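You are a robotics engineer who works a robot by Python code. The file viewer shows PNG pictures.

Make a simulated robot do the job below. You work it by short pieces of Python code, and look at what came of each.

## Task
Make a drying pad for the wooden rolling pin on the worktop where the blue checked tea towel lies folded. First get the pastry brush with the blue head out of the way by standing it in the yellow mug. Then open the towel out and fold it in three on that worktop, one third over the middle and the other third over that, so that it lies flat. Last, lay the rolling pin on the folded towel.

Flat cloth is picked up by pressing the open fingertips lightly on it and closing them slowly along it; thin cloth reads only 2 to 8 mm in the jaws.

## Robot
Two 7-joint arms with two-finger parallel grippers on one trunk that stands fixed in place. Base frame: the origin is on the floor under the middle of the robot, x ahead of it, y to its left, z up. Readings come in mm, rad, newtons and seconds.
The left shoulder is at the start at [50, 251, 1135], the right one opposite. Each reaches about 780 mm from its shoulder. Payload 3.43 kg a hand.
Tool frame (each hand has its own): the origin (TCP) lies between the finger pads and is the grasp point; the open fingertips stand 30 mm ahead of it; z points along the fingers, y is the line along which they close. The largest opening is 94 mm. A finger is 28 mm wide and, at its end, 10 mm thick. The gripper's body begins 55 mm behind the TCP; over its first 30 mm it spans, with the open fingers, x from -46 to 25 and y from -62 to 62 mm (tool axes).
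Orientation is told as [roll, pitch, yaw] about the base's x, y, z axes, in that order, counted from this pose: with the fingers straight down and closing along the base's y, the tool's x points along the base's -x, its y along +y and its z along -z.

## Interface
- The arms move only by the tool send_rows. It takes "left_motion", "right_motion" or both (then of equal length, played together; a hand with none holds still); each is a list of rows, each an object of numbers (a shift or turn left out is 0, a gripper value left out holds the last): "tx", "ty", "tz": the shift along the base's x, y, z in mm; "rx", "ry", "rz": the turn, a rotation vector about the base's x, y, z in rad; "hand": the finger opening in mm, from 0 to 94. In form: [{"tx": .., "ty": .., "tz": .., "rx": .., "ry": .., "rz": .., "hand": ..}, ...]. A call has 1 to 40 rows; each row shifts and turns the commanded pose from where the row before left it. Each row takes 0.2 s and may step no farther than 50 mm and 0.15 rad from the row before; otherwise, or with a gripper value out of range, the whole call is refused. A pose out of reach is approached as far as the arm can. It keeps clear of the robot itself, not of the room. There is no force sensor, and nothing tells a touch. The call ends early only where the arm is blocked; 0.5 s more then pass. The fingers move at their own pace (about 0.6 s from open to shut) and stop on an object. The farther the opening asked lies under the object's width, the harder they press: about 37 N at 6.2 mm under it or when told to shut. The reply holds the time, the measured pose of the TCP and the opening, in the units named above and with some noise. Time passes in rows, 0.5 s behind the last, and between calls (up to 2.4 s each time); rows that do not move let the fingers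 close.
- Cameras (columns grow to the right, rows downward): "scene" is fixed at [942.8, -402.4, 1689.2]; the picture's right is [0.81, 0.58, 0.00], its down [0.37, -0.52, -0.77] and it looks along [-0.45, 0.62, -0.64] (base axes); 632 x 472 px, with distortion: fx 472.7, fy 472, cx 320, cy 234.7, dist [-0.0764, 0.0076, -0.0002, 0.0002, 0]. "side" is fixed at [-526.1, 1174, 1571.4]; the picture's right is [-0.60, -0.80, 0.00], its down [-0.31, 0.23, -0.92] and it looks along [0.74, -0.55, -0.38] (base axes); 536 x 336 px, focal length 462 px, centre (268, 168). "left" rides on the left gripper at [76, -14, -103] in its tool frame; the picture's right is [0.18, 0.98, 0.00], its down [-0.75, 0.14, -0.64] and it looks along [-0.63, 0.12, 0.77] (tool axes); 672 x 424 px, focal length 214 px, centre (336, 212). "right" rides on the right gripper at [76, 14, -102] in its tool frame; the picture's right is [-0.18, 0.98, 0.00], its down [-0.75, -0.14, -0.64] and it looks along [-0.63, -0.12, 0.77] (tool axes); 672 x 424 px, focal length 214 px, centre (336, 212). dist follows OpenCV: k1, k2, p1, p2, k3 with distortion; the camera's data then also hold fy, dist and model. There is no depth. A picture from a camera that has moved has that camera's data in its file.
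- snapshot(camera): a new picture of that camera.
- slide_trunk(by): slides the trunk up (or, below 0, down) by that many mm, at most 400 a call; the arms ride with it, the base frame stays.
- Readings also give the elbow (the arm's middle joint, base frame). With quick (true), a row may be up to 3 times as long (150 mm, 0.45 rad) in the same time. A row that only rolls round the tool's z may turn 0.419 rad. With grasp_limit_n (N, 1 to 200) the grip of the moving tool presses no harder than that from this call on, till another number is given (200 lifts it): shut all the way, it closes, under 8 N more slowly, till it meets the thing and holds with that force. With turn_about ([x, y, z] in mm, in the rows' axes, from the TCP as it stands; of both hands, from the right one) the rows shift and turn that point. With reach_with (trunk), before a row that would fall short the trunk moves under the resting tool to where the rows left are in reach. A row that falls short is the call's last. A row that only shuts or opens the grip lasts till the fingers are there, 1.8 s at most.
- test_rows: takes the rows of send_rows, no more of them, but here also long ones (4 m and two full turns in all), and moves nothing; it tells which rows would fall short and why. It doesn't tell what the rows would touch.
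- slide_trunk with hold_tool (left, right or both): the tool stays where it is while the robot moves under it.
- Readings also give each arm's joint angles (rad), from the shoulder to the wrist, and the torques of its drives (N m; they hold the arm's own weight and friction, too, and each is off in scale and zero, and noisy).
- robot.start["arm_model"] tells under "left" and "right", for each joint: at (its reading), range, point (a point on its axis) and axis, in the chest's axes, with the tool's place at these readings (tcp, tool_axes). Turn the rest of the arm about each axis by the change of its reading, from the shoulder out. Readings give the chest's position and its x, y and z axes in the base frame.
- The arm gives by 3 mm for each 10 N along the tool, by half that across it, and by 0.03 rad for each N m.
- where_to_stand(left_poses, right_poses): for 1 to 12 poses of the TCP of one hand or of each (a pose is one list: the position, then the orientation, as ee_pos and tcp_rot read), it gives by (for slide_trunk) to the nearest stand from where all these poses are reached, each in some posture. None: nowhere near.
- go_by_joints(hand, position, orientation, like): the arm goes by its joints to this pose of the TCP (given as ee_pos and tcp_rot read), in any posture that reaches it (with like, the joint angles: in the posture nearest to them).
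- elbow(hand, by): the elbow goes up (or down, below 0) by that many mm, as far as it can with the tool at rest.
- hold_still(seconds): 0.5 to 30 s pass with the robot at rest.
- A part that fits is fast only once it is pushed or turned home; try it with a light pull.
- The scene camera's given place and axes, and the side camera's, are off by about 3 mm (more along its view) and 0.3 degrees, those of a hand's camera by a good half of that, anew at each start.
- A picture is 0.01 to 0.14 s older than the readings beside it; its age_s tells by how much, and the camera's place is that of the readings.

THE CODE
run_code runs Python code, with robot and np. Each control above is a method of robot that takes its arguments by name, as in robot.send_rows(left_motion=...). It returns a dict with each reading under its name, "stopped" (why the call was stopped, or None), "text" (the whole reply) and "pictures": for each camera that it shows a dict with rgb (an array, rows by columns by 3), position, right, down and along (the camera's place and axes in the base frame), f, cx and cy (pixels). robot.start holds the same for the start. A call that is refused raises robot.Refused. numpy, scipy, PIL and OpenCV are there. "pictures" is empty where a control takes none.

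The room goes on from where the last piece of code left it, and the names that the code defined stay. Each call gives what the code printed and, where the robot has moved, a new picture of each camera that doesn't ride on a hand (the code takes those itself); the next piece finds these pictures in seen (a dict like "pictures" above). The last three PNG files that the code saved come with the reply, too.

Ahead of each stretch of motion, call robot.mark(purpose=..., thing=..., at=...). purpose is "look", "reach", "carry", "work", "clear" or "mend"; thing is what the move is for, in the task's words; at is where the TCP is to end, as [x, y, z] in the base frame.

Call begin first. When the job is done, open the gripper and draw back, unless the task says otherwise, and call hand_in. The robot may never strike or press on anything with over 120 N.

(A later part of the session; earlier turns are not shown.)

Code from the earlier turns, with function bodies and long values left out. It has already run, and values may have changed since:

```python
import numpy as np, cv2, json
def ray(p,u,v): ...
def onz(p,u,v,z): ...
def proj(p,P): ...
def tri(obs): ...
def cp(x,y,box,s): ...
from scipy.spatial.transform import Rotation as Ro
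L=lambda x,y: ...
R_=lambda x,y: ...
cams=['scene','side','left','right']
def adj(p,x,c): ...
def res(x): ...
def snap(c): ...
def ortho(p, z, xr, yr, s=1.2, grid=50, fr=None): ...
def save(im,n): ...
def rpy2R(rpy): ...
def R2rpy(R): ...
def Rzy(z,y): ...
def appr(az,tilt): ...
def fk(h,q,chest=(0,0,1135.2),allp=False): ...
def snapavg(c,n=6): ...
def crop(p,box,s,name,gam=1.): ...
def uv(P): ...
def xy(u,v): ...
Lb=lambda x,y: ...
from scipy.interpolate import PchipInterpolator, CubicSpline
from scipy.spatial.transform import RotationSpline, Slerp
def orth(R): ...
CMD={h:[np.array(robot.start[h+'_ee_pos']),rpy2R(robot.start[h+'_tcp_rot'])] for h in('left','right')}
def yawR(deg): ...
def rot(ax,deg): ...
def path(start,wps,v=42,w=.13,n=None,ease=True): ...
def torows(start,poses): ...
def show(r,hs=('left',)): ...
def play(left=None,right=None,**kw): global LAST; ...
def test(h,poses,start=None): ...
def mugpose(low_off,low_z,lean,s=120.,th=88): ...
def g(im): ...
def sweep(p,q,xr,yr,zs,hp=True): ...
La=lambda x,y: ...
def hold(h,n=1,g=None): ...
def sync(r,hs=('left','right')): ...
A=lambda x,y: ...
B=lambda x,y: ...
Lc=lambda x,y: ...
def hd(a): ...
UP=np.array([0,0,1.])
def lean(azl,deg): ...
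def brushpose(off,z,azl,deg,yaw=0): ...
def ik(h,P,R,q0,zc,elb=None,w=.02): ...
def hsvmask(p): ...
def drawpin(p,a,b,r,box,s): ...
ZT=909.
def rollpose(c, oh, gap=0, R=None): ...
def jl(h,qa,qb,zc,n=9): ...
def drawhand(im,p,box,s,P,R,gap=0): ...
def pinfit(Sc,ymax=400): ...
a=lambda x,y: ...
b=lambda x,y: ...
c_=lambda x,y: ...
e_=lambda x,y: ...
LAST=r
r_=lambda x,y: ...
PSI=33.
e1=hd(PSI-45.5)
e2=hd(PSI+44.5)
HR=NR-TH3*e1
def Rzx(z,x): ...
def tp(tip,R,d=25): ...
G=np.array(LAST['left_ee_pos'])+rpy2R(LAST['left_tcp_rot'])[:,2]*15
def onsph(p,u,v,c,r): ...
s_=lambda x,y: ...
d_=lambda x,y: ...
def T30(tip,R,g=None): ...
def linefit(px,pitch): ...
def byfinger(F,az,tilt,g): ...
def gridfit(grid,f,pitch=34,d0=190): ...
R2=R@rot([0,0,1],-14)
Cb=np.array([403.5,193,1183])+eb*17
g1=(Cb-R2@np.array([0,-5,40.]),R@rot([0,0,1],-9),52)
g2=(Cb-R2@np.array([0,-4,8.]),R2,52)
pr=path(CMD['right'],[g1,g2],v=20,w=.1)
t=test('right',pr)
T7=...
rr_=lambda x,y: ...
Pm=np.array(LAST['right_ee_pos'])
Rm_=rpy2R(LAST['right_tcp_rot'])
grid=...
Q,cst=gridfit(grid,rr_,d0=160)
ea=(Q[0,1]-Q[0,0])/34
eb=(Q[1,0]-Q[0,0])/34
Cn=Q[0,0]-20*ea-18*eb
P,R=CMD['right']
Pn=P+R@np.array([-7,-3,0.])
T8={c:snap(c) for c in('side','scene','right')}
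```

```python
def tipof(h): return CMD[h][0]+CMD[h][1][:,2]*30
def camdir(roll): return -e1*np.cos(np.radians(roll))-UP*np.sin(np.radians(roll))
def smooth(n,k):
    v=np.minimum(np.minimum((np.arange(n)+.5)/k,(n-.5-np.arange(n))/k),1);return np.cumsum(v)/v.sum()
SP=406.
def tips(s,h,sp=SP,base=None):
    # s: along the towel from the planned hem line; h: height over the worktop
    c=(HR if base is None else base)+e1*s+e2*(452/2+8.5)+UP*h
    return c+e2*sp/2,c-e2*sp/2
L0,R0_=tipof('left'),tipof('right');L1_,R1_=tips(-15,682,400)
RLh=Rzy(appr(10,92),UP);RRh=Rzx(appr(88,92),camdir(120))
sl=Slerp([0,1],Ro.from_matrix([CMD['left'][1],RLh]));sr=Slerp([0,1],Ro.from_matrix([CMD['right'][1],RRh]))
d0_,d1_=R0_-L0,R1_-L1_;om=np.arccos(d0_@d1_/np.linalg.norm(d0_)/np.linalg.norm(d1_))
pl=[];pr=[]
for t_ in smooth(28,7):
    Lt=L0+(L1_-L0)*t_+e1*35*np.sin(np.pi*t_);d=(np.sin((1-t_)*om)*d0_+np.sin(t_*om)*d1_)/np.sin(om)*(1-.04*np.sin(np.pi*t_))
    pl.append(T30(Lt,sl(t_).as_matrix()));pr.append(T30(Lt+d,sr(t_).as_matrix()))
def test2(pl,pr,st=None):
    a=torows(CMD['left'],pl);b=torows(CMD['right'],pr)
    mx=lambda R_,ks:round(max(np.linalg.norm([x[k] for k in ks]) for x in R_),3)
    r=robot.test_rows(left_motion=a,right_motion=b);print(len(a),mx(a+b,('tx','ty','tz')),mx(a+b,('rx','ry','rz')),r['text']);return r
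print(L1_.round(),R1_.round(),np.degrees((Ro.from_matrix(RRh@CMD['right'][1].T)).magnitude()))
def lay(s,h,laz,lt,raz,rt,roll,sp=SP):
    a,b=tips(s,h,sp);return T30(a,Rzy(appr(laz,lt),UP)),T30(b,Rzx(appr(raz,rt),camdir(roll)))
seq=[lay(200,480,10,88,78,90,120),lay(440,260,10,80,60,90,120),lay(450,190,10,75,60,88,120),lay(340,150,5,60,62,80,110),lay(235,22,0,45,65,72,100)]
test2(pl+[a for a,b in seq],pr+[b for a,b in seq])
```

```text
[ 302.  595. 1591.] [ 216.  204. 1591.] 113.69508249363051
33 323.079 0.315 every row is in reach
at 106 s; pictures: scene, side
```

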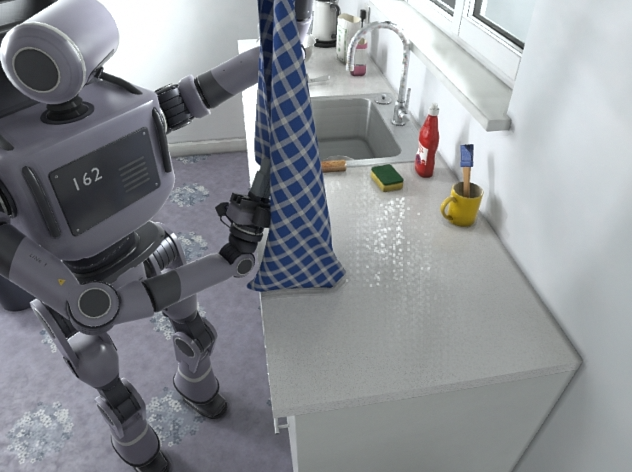

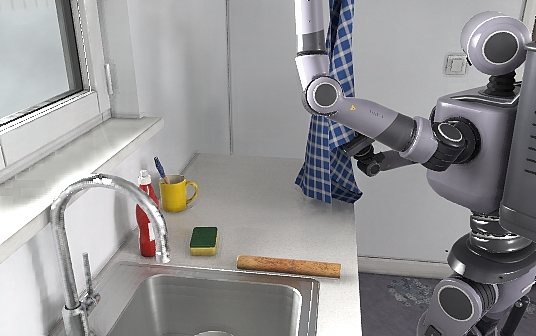

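```python
robot.mark(purpose='work',thing='blue checked tea towel: open it out between the hands',at=[float(a) for a in pl[-1][0].round()])
r=play(left=pl,right=pr)
T9={c:snap(c) for c in cams}
save(np.vstack([crop(T9['left'],(0,0,672,424),1.4,None,.7),crop(T9['right'],(0,0,672,424),1.4,None,.7)]),'a.png')
save(np.hstack([crop(T9['scene'],(170,0,420,310),3,None,.7),crop(T9['side'],(220,0,420,310),3,None,.7)]),'b.png')
```

```text
t 112.4 stopped None
left [273.3, 588.3, 1590.4] err [ 0.5 -1.5  0.4] [-0.004  0.002 -0.005] gap 1.8 q [2.473, 1.271, -0.801, 1.33, 1.192, -1.609, -1.6] elbow [104.4, 531.2, 1298.9] tau [2.83, -12.34, 0.6, 1.83, 0.09, 1.04, 0.14]
right [215.0, 173.8, 1590.2] err [ 0.3 -0.7  0.2] [-0.002 -0.001 -0.001] gap 1.8 q [2.967, 0.138, -1.874, 1.419, -2.304, -0.37, -1.529] elbow [108.5, -270.9, 1499.2] tau [4.29, 4.46, 1.55, -5.99, 0.24, 0.57, -0.03]
chest [-0.4, -0.0, 1207.2]
at 114 s; pictures: scene, side, a.png, b.png
```

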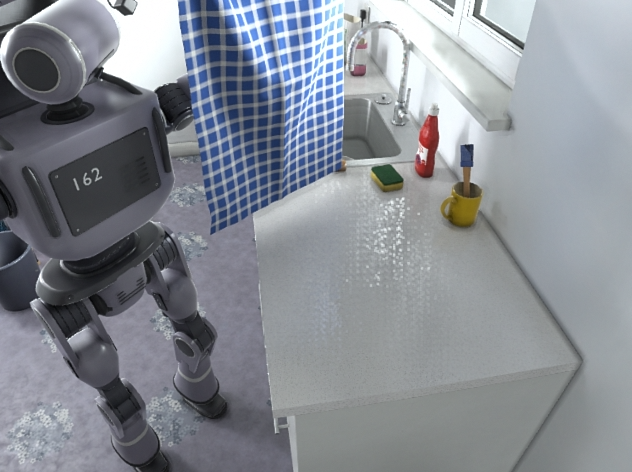

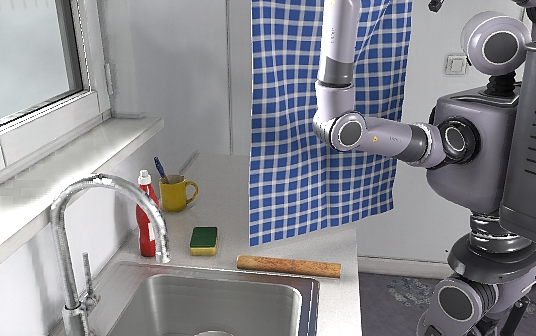

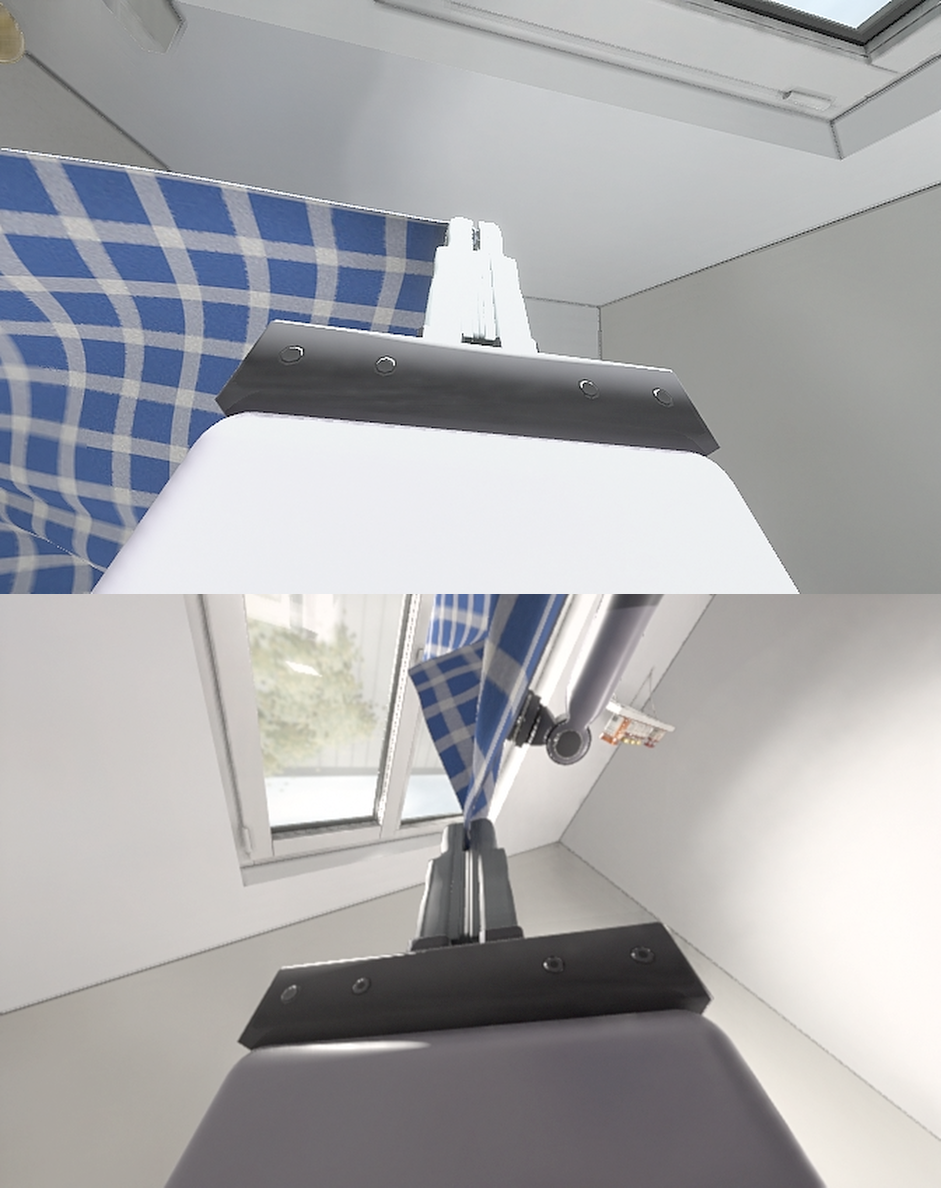

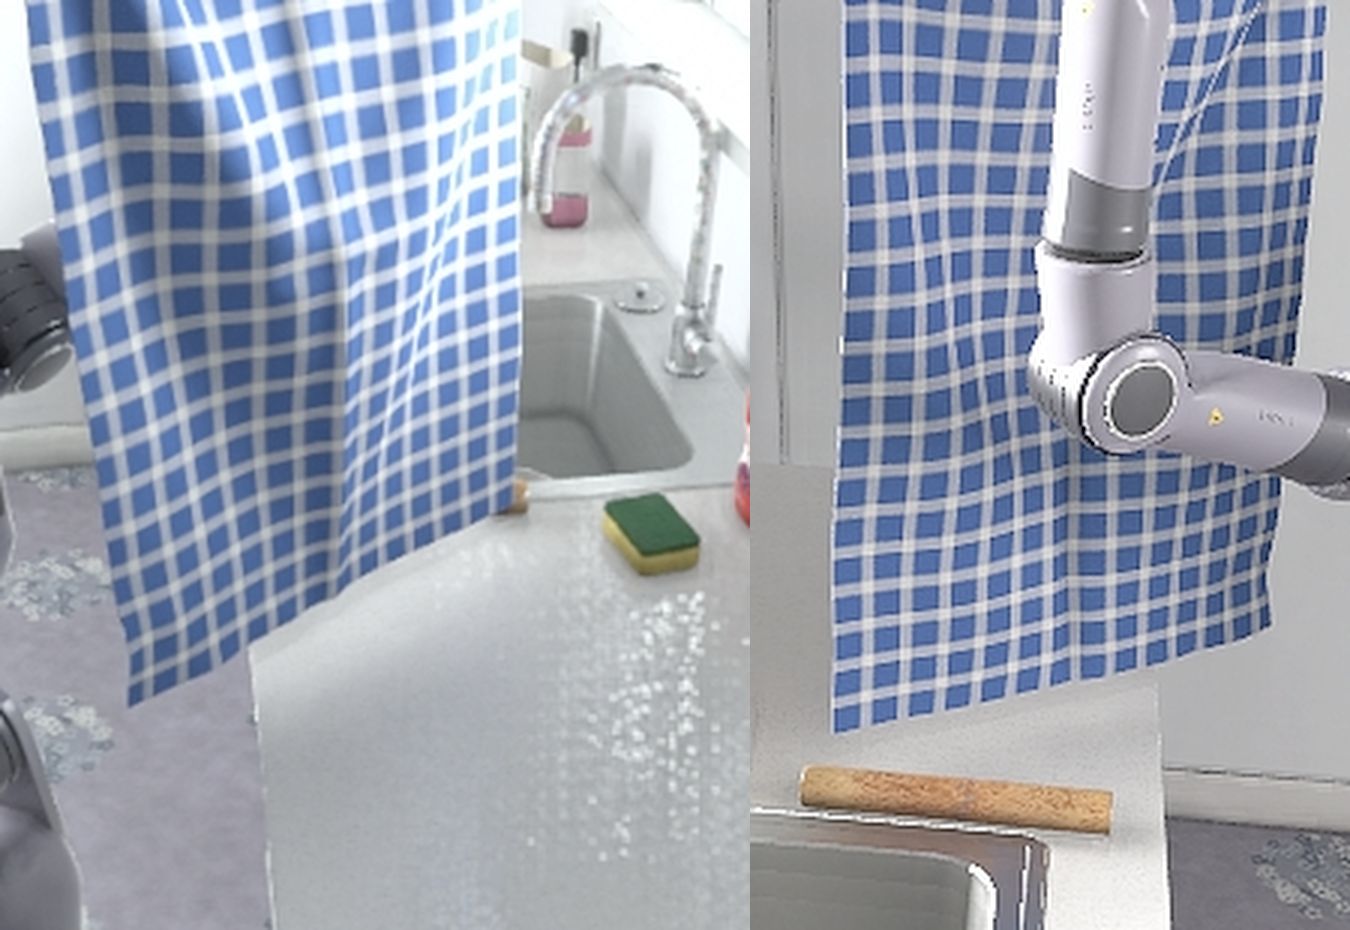

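```python
T9={c:snap(c) for c in('scene','side','right')}
crop(T9['right'],(250,0,420,190),6,'a.png',.7)
save(np.hstack([crop(T9['scene'],(195,140,365,250),5,None,.7),crop(T9['side'],(235,170,405,280),5,None,.7)]),'b.png')
Lt,Rt_=tipof('left'),tipof('right')
Xs,_=onsph(T9['right'],293,54,Rt_,201);print(Xs,np.linalg.norm(Xs[1]-Lt),Lt,Rt_)
```

```text
[array([ 229.,   23., 1505.]), array([ 292.,  388., 1558.])] 209.8690135899631 [ 302.2987043   595.00226944 1591.        ] [ 215.72285872  204.4838666  1591.        ]
at 114 s; pictures: a.png, b.png
```

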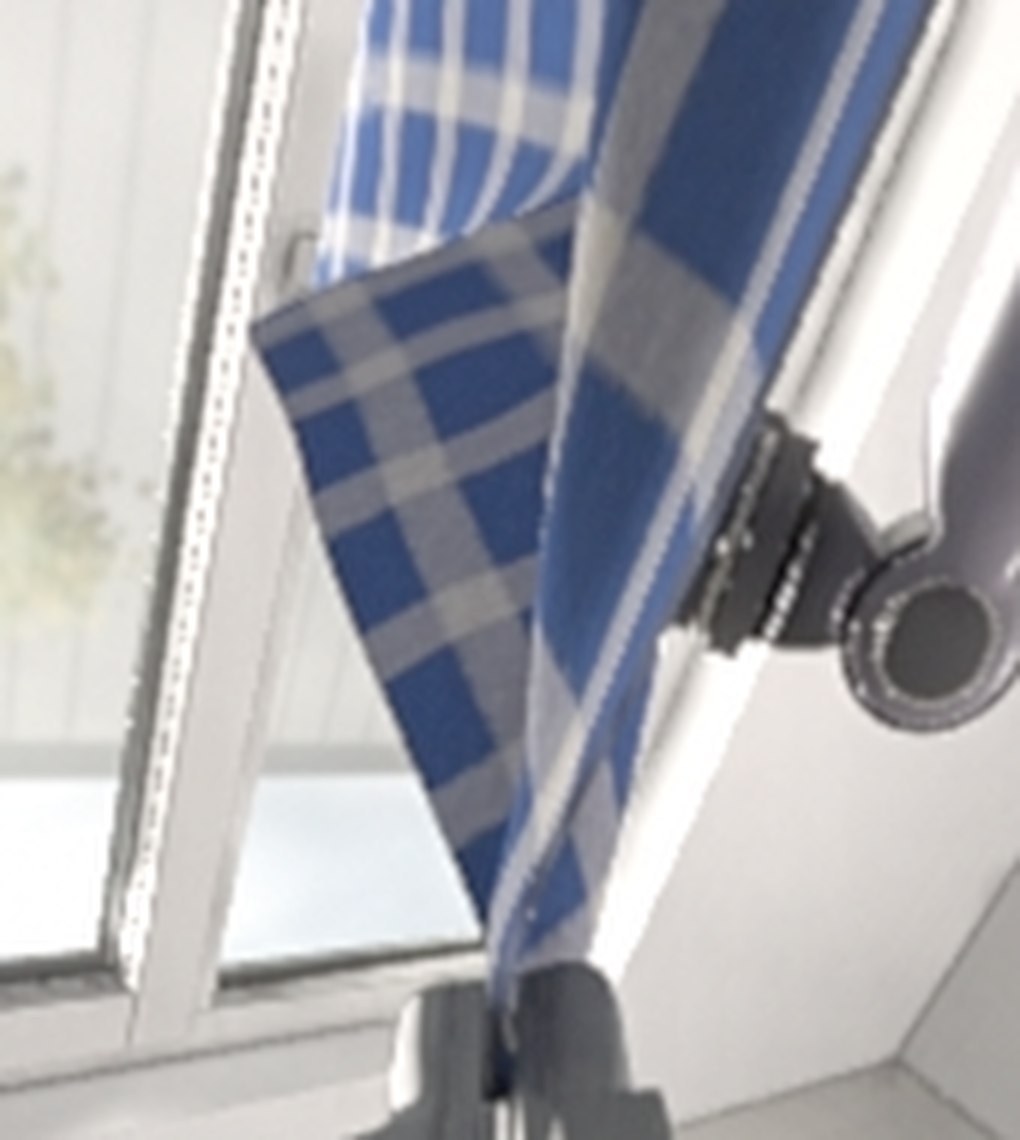

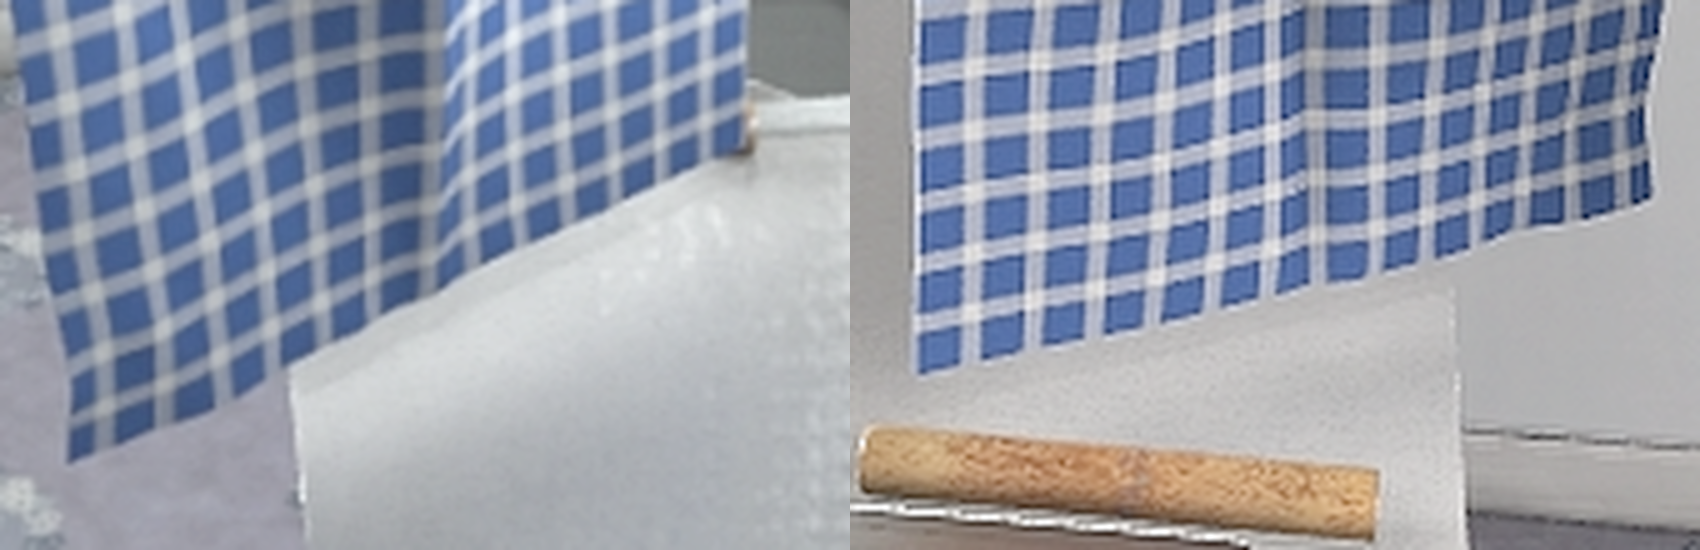

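```python
s_=lambda x,y:(T9['scene'],*cp(x,y,(195,140),5));d_=lambda x,y:(T9['side'],*cp(x-850,y,(235,170),5))
def ab(P): d=np.array(P)-HR;return np.array([d@e1,d@e2,P[2]-ZT]).round(1)
for n,o in dict(right=[s_(68,463),d_(1655,200)],left=[s_(745,148),d_(918,377)],mid=[s_(428,296),d_(1318,283)]).items():
    X,e=tri(o);print(n,X,e,ab(X),uv(X))
print(ab(Lt),ab(Rt_))
for n,P in dict(handle=[636,577,968],sponge=[445,625,920],pin_end=np.r_[xy(747,285),927],mug=[673,642,950]).items():print(n,ab(P))
```

```text
right [205.3 170.4 949.8] [0.2, 0.2] [-17.8  -1.   40.8] [ 473.  -117.8]
left [310.2 614.3 945.4] [1.0, 1.0] [-11.5 455.1  36.4] [716.1 268.1]
mid [256.1 387.7 946.3] [0.1, 0.1] [-15.2 222.1  37.3] [592.4  70.7]
[-15.  434.5 682. ] [-15.   34.5 682. ]
handle [314.7 489.2  59. ]
sponge [117.8 494.7  11. ]
pin_end [-28.2 486.   18. ]
mug [336.7 560.6  41. ]
at 114 s; pictures: none, as the robot has not moved
```

```python
def laypath(keys,n,ramp=4,ramp_end=None):
    """keys: rows of (s,h,span,laz,ltilt,raz,rtilt,roll,dt[,dsr,dhr]); equal steps along the way, eased"""
    K=np.array([list(k)+[0]*(11-len(k)) for k in keys],float)
    T=np.r_[0,np.cumsum(np.hypot(*np.diff(K[:,:2],axis=0).T)+1)];f=PchipInterpolator(T,K)
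    tt=np.linspace(0,T[-1],500);c=np.r_[0,np.cumsum(np.hypot(*np.diff(f(tt)[:,:2],axis=0).T)+1e-6)]
    v=np.minimum(np.minimum((np.arange(n)+.5)/ramp,(n-.5-np.arange(n))/(ramp_end or ramp)),1);u=np.cumsum(v)/v.sum()
    pl=[];pr=[]
    for k in f(np.interp(u*c[-1],c,tt)):
        a,b=tips(k[0],k[1],k[2]);a=a+e2*k[8];b=b+e2*k[8]+e1*k[9]+UP*k[10]
        pl.append(T30(a,Rzy(appr(k[3],k[4]),UP)));pr.append(T30(b,Rzx(appr(k[5],k[6]),camdir(k[7]))))
    return pl,pr
K0=[(-15,682,400,10,92,88,92,120,0),(2,646,407,10,92,86,92,120,2),(58,602,411,10,90,84,91,120,3),(200,472,411,8,87,76,90,120,3),(380,300,411,5,80,64,88,120,3)]
pl,pr=laypath(K0,22,5,5)
for roll,rt,raz in((120,60,70),(135,60,60),(110,55,70),(135,55,45),(150,55,40)):
    K1=[K0[-1],(450,215,411,5,75,60,85,120,3),(400,170,411,3,65,62,78,(120+roll)/2,3),(250,22,411,-5,48,raz,rt,roll,3)]
    a_,b_=laypath(K1,12);print(roll,rt,raz,end=' ');test2(pl+a_,pr+b_)
```

```text
120 60 70 34 47.224 0.116 every row is in reach
135 60 60 34 47.859 0.139 every row is in reach
110 55 70 34 47.224 0.116 every row is in reach
135 55 45 34 48.521 0.142 every row is in reach
150 55 40 34 48.875 0.218 every row is in reach
at 114 s; pictures: scene, side
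```

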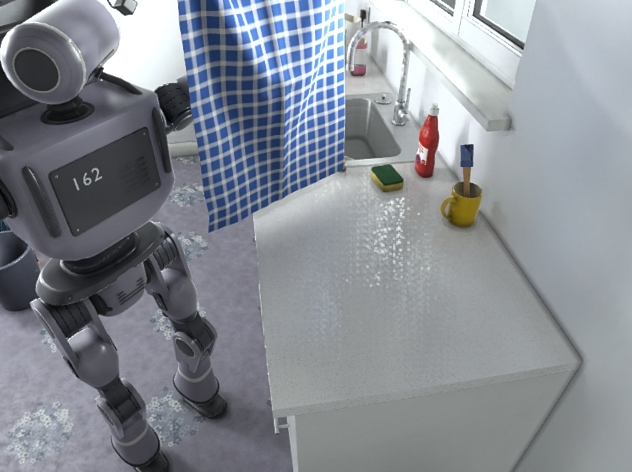

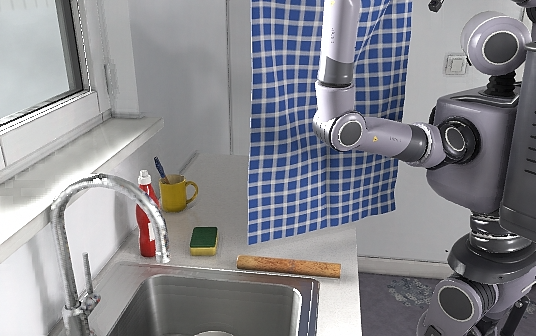

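```python
robot.mark(purpose='work',thing='blue checked tea towel: lay it out open on the worktop',at=[float(a) for a in pl[-1][0].round()])
r=play(left=pl,right=pr)
T10={c:snap(c) for c in cams}
FRM=(HR[:2],np.radians(PSI-45.5))
save(np.hstack([crop(T10['scene'],(210,60,480,340),3,None,.7),crop(T10['side'],(170,20,400,300),3,None,.7)]),'b.png')
save(np.hstack([ortho(T10['side'],ZT+2,(-80,480),(-60,540),1.3,50,FRM),ortho(T10['scene'],ZT+2,(-80,480),(-60,540),1.3,50,FRM)]),'a.png')
```

```text
t 119.2 stopped None
left [659.6, 515.3, 1213.3] err [-0.7  0.1 -0.9] [-0.009 -0.001 -0.   ] gap 1.8 q [1.606, 1.159, -1.492, 1.288, 0.904, -0.356, -0.904] elbow [186.2, 514.4, 1212.9] tau [10.19, -0.35, 5.4, 0.36, -0.24, 0.71, 0.0]
right [587.3, 87.7, 1210.1] err [-0.4 -1.9  0.1] [ 0.    -0.006 -0.001] gap 1.8 q [1.651, 0.297, -1.67, 1.337, -2.759, -0.084, -2.382] elbow [340.1, -317.3, 1231.7] tau [14.79, 0.45, 8.09, -0.51, 0.1, -0.22, -0.07]
chest [0.9, 0.7, 1208.1]
at 120 s; pictures: scene, side, b.png, a.png
```

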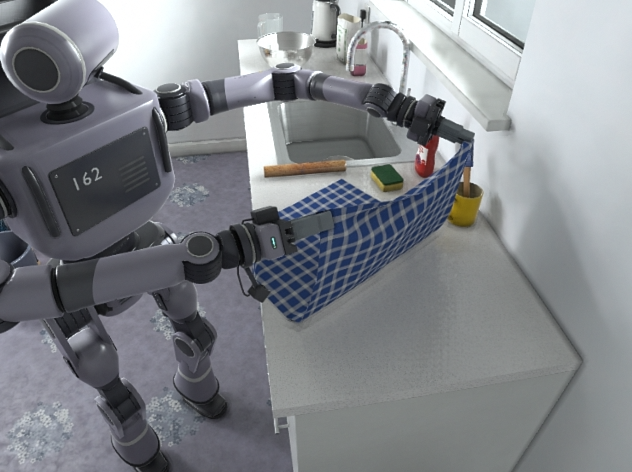

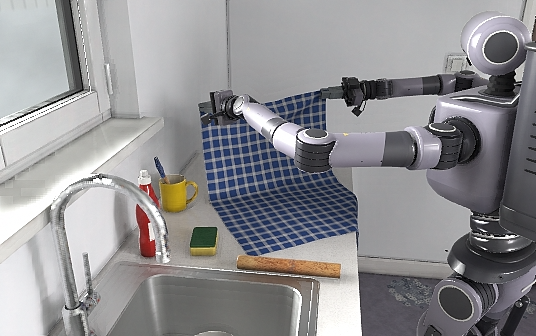

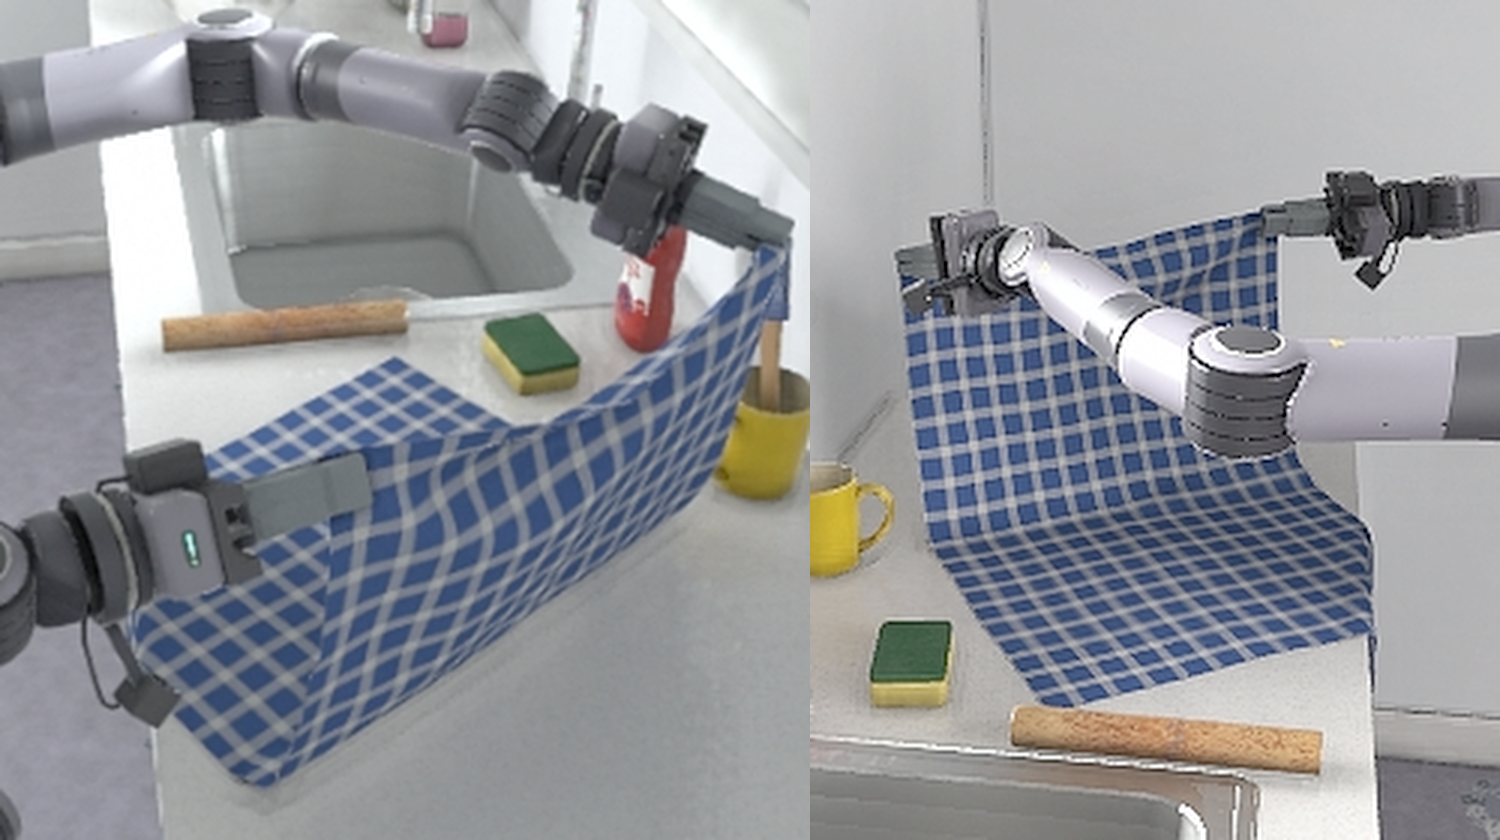

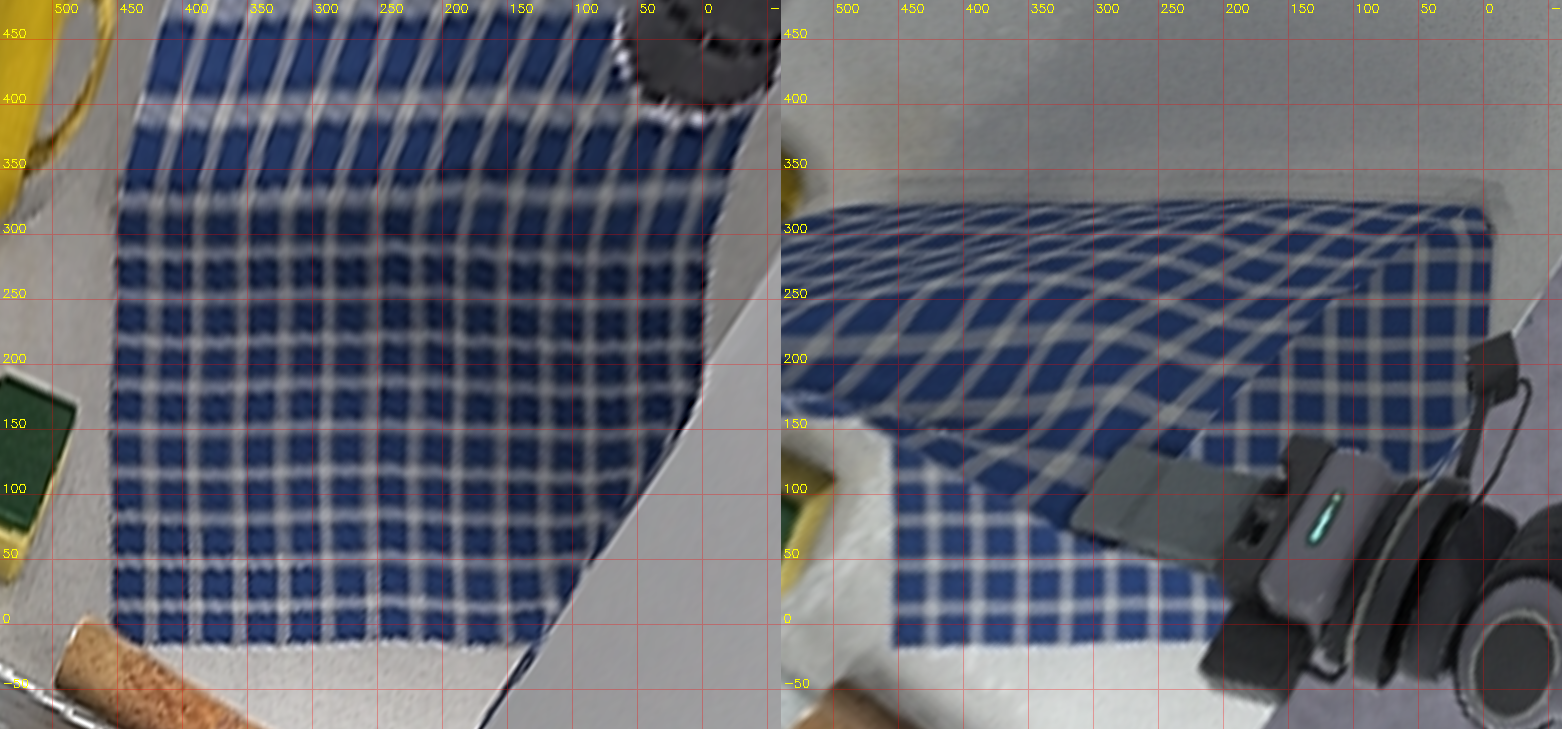

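```python
K1=[K0[-1],(440,283,411,9,81,58,88,120,5),(485,275,411,12,82,54,88,120,6)]
pl,pr=laypath(K1,7,2,3)
t=test2(pl,pr)
def look(name='a.png',xr=(-80,520),yr=(-60,540),z=2,n=1):
    T={c:(snap(c) if n==1 else snapavg(c,n)) for c in('side','scene')}
    save(np.hstack([ortho(T['side'],ZT+z,xr,yr,1.3,50,FRM),ortho(T['scene'],ZT+z,xr,yr,1.3,50,FRM)]),name);return T
if 'every row' in t['text']:
    r=play(left=pl,right=pr);T11=look()
```

```text
7 24.329 0.04 every row is in reach
t 121.9 stopped None
left [760.9, 491.8, 1187.6] err [-3.  -0.  -0.6] [-0.002  0.002 -0.004] gap 1.8 q [1.525, 0.695, -1.422, 0.679, 0.684, -0.264, -0.787] elbow [289.7, 426.6, 1205.1] tau [12.89, 0.68, 3.71, 1.15, -0.31, 0.75, 0.18]
right [685.9, 71.7, 1185.6] err [-0.5 -0.8  0.6] [-0.003 -0.006  0.001] gap 1.8 q [1.635, 0.091, -1.812, 0.843, -2.519, -0.234, -2.501] elbow [347.0, -257.5, 1226.7] tau [17.1, 0.73, 6.13, -1.03, 0.28, -0.38, -0.04]
chest [0.6, 1.6, 1211.6]
at 122 s; pictures: scene, side, a.png
```

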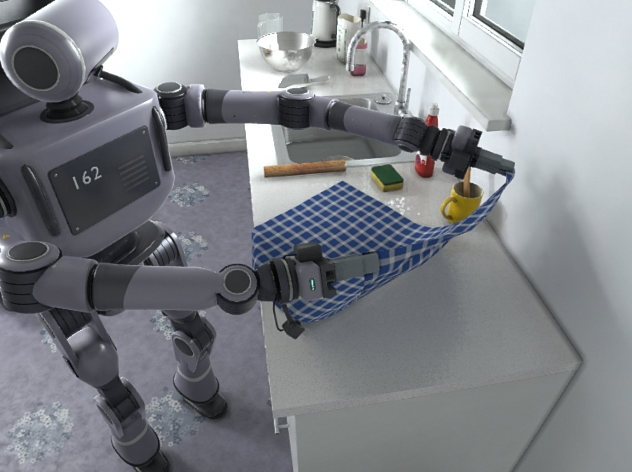

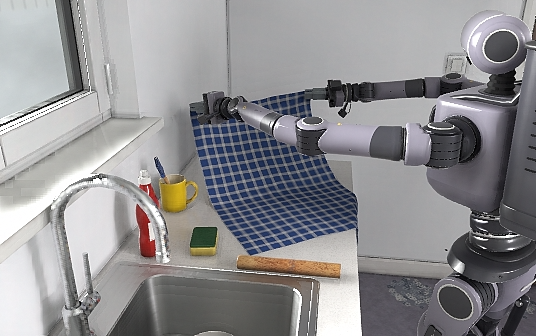

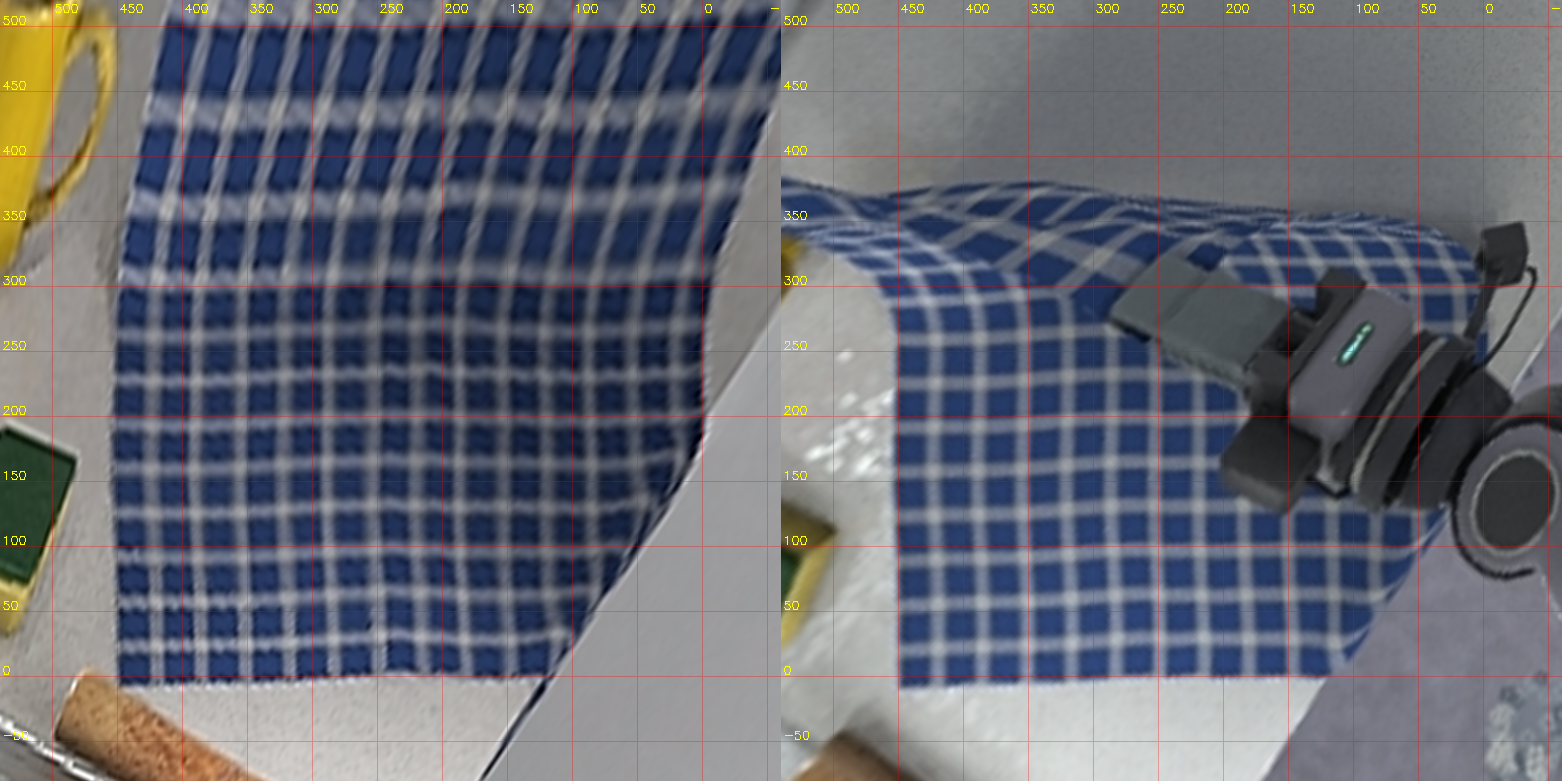

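```python
K2=[K1[-1]+(0,0),(468,208,412,11,79,55,86,123,5,3,0),(402,183,413,6,73,58,80,130,3,7,1),(330,142,414,0,66,62,73,138,2,9,3),(277,82,415,-5,60,66,67,145,0,11,5),(243,20,415,-9,55,68,62,150,0,11,6)]
pl,pr=laypath(K2,16,2,4)
t=test2(pl,pr)
if 'every row' in t['text']:
    robot.mark(purpose='work',thing='blue checked tea towel: fold the first third over the middle',at=[float(a) for a in pl[-1][0].round()])
    r=play(left=pl,right=pr);T12=look(z=4)
    T12.update({c:snap(c) for c in('left','right')})
    save(np.vstack([crop(T12['left'],(0,0,672,330),1.6,None,.7),crop(T12['right'],(0,0,672,330),1.6,None,.7)]),'b.png')
    save(np.hstack([crop(T12['scene'],(220,150,480,360),3,None,.7),crop(T12['side'],(170,70,400,280),3,None,.7)]),'c.png')
```

```text
16 28.675 0.087 right hand would fall short: row 15 (row 15: joint 5, 7 at its end (1 is at the shoulder); short by 12.0 mm and 0.017 rad; another posture of the arm reaches the last pose; with reach_with the robot looks for a place from which the rows are in reach)
at 122 s; pictures: scene, side
```

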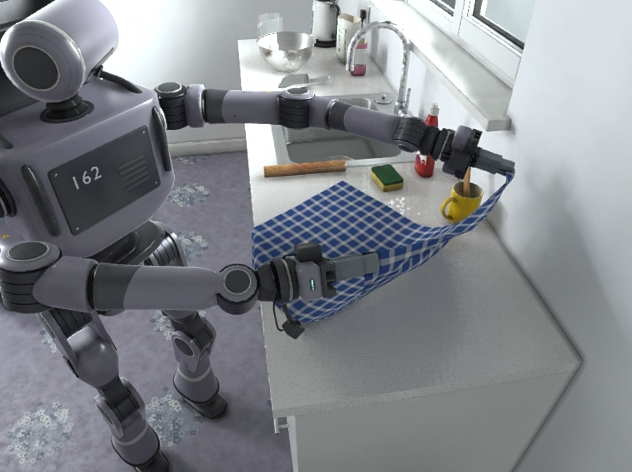

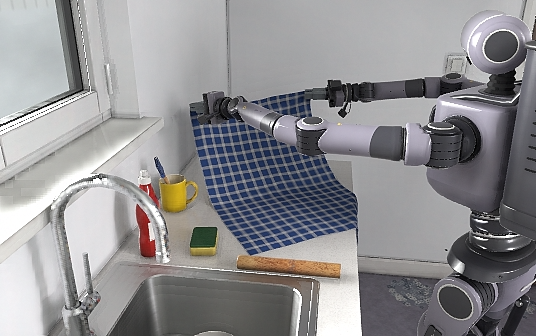

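```python
T=look('a.png',xr=(-80,620),yr=(-60,560))
save(T['scene']['rgb'],'b.png');save(T['side']['rgb'],'c.png')
for (raz,rt,ro,ds) in [(60,60,135,13),(55,60,140,12),(50,58,145,12),(45,55,150,12)]:
    K2=[K1[-1]+(0,0),(468,208,412,11,79,54,86,122,5,3,0),(402,183,413,6,73,54+(raz-54)*.3,79,120+(ro-120)*.33,3,7,1),(330,142,414,0,66,54+(raz-54)*.6,70,120+(ro-120)*.6,2,9,3),(277,82,415,-5,60,54+(raz-54)*.85,rt+4,120+(ro-120)*.85,0,ds,5),(243,20,415,-9,55,raz,rt,ro,0,ds,6)]
    pl,pr=laypath(K2,16,2,4);print(raz,rt,ro);test2(pl,pr)
```

```text
60 60 135
16 28.675 0.075 every row is in reach
55 60 140
16 28.675 0.079 every row is in reach
50 58 145
16 28.675 0.094 every row is in reach
45 55 150
16 28.675 0.13 every row is in reach
at 122 s; pictures: scene, side, a.png, b.png, c.png
```

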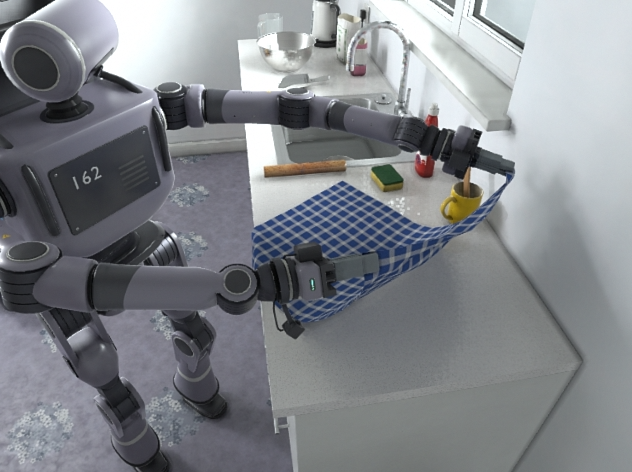

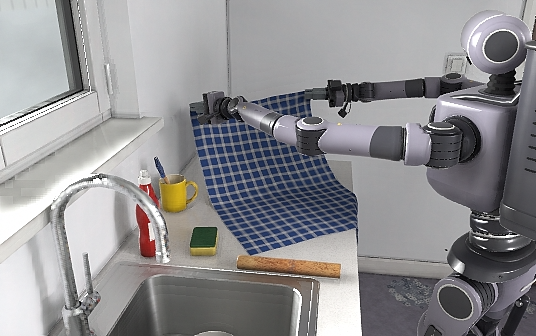

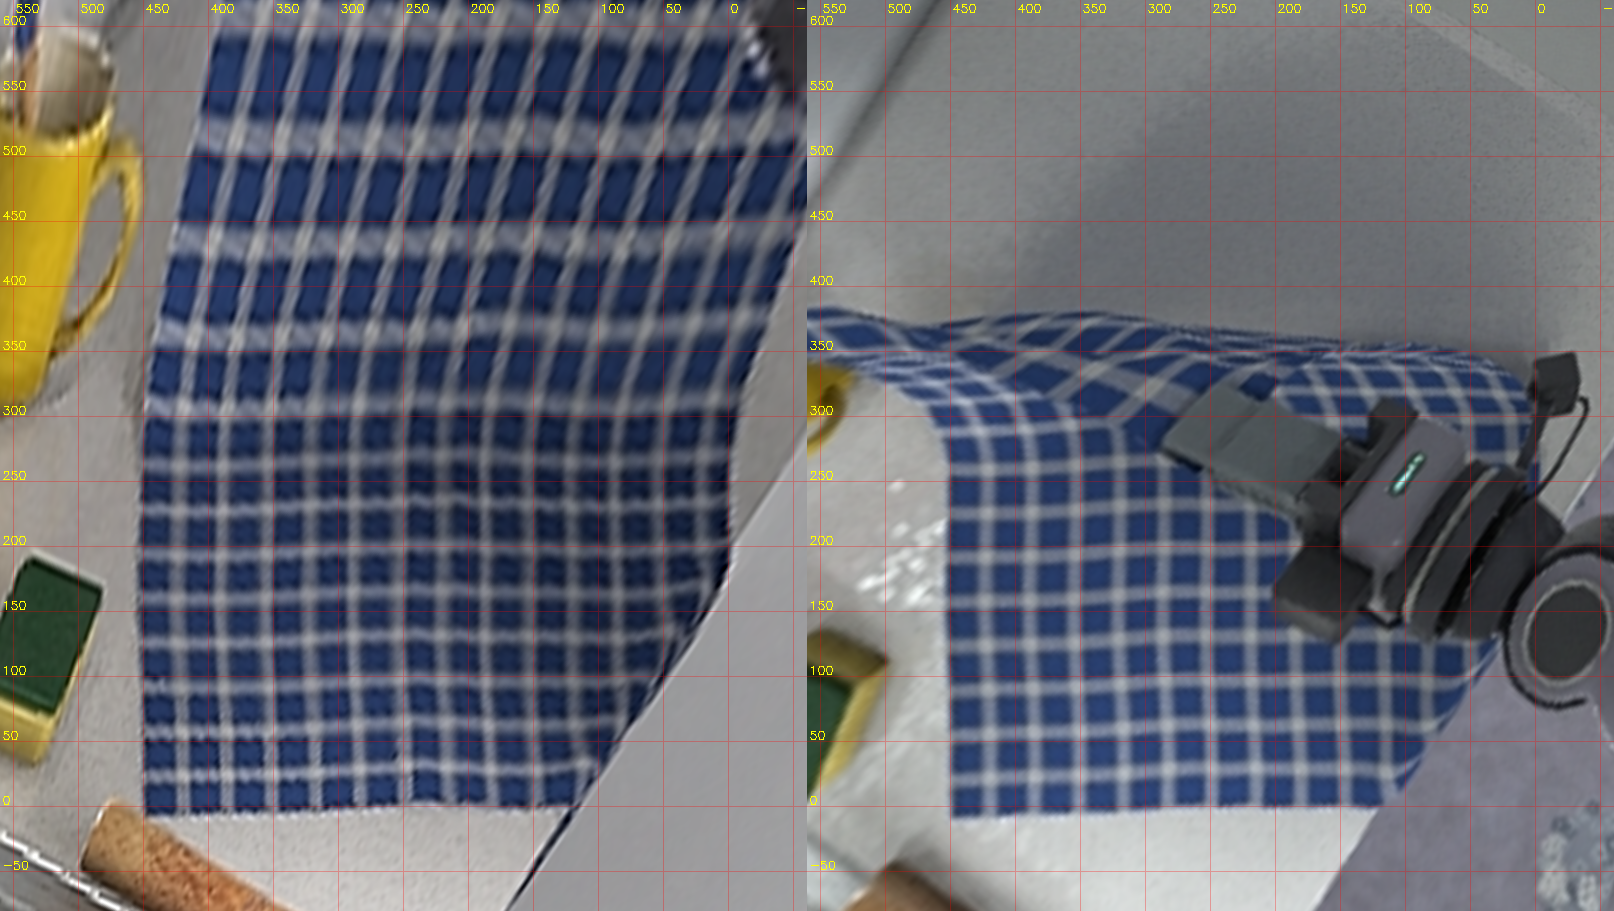

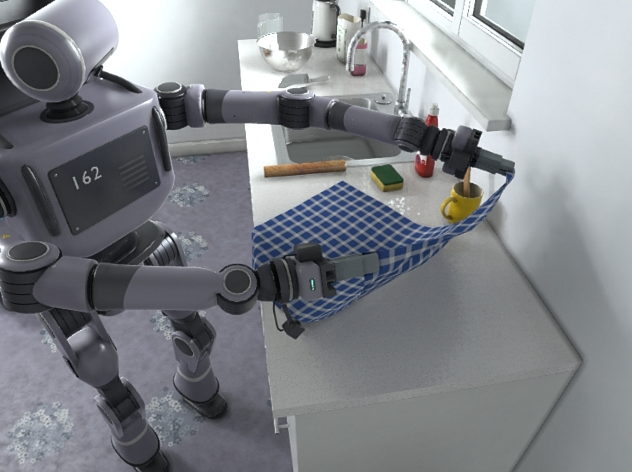

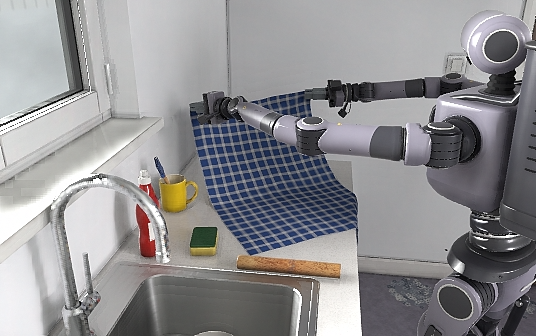

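```python
L=snap('left');R_=snap('right')
save(np.hstack([L['rgb'],R_['rgb']]),'a.png')
crop(T['scene'],(300,200,440,320),7,'b.png',1.0)
crop(T['side'],(170,70,380,170),6,'c.png',1.0)
```

```text
at 122 s; pictures: a.png, b.png, c.png
```

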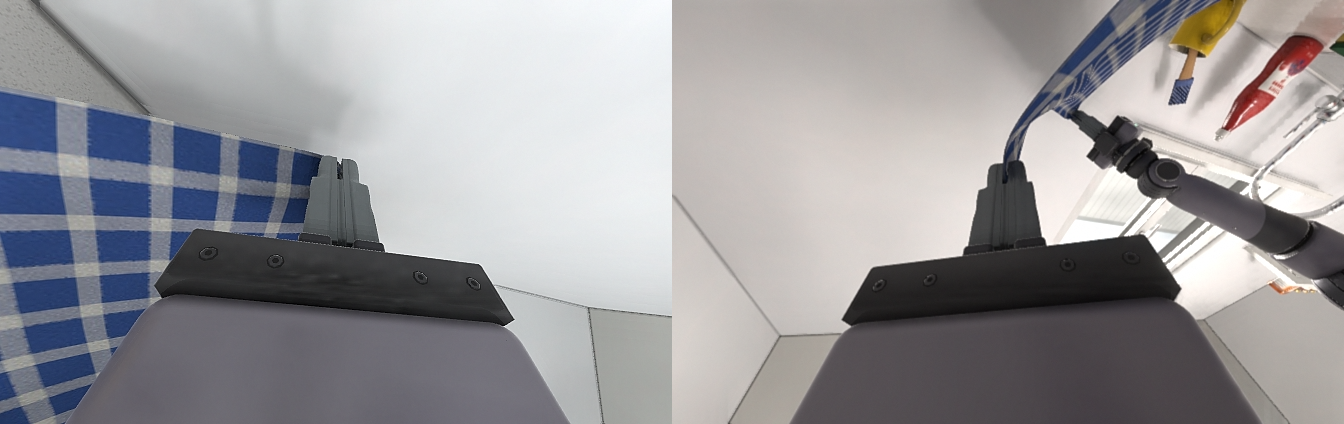

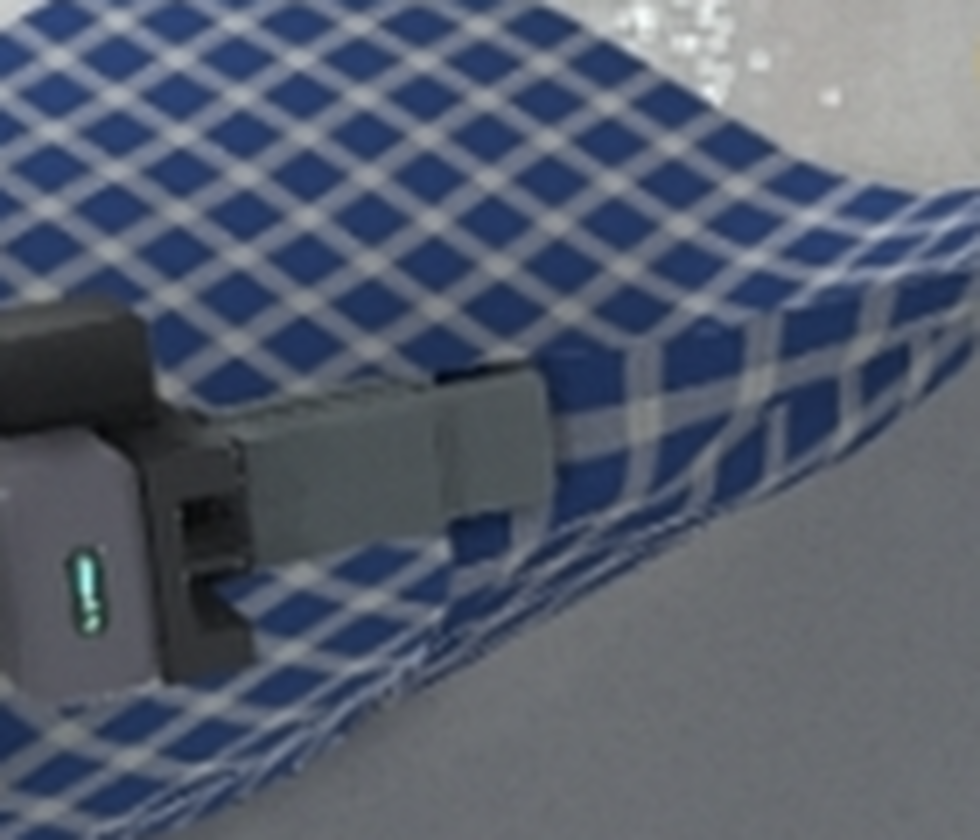

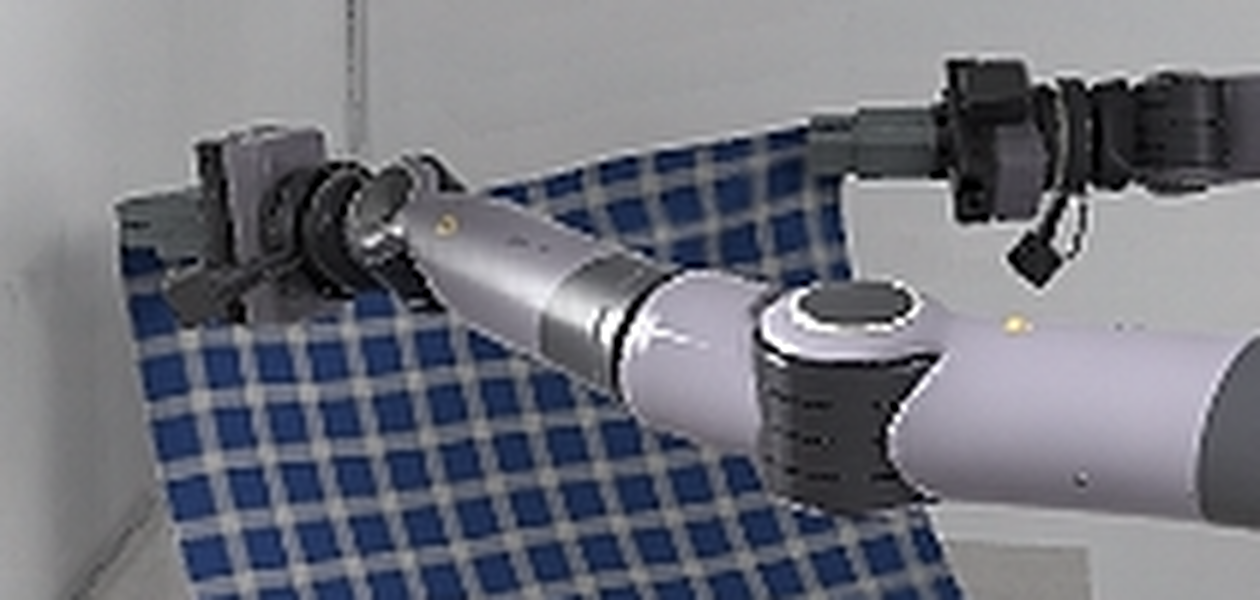

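```python
raz,rt,ro,ds=55,60,140,12
K2=[K1[-1]+(0,0),(468,208,412,11,79,54,86,122,5,3,0),(402,183,413,6,73,54.3,79,127,3,7,1),(330,142,414,0,66,54.6,70,132,2,9,3),(277,82,415,-5,60,55,64,137,0,ds,5),(243,20,415,-9,55,raz,rt,ro,0,ds,6)]
pl,pr=laypath(K2,17,2,4);r=test2(pl,pr)
if 'every row' in r['text']:
    robot.mark(purpose='work',thing='blue checked tea towel: fold the far third over the middle',at=[float(x) for x in pl[-1][0]])
    play(left=pl,right=pr)
    T=look('a.png',xr=(-80,560),yr=(-60,560))
    L=snap('left');R_=snap('right');save(np.hstack([L['rgb'],R_['rgb']]),'b.png')
```

```text
17 26.596 0.071 every row is in reach
t 126.2 stopped None
left [530.1, 550.2, 945.6] err [-1.4 -0.1 -0.6] [-0.007 -0.003 -0.001] gap 1.8 q [1.054, 1.381, -1.478, 1.33, 2.339, -0.264, -2.435] elbow [119.4, 541.0, 1173.2] tau [6.9, 7.55, 5.04, -0.84, 0.06, 0.6, 0.13]
right [462.5, 116.8, 949.9] err [-0.3 -0.6 -0.1] [ 0.002 -0.005 -0.001] gap 1.8 q [1.278, 0.211, -1.785, 1.649, -2.869, 0.579, -2.998] elbow [329.9, -292.9, 1121.3] tau [11.22, -0.97, 6.33, 1.33, -0.22, -0.28, -0.02]
chest [-0.2, -0.6, 1208.3]
at 127 s; pictures: scene, side, a.png, b.png
```

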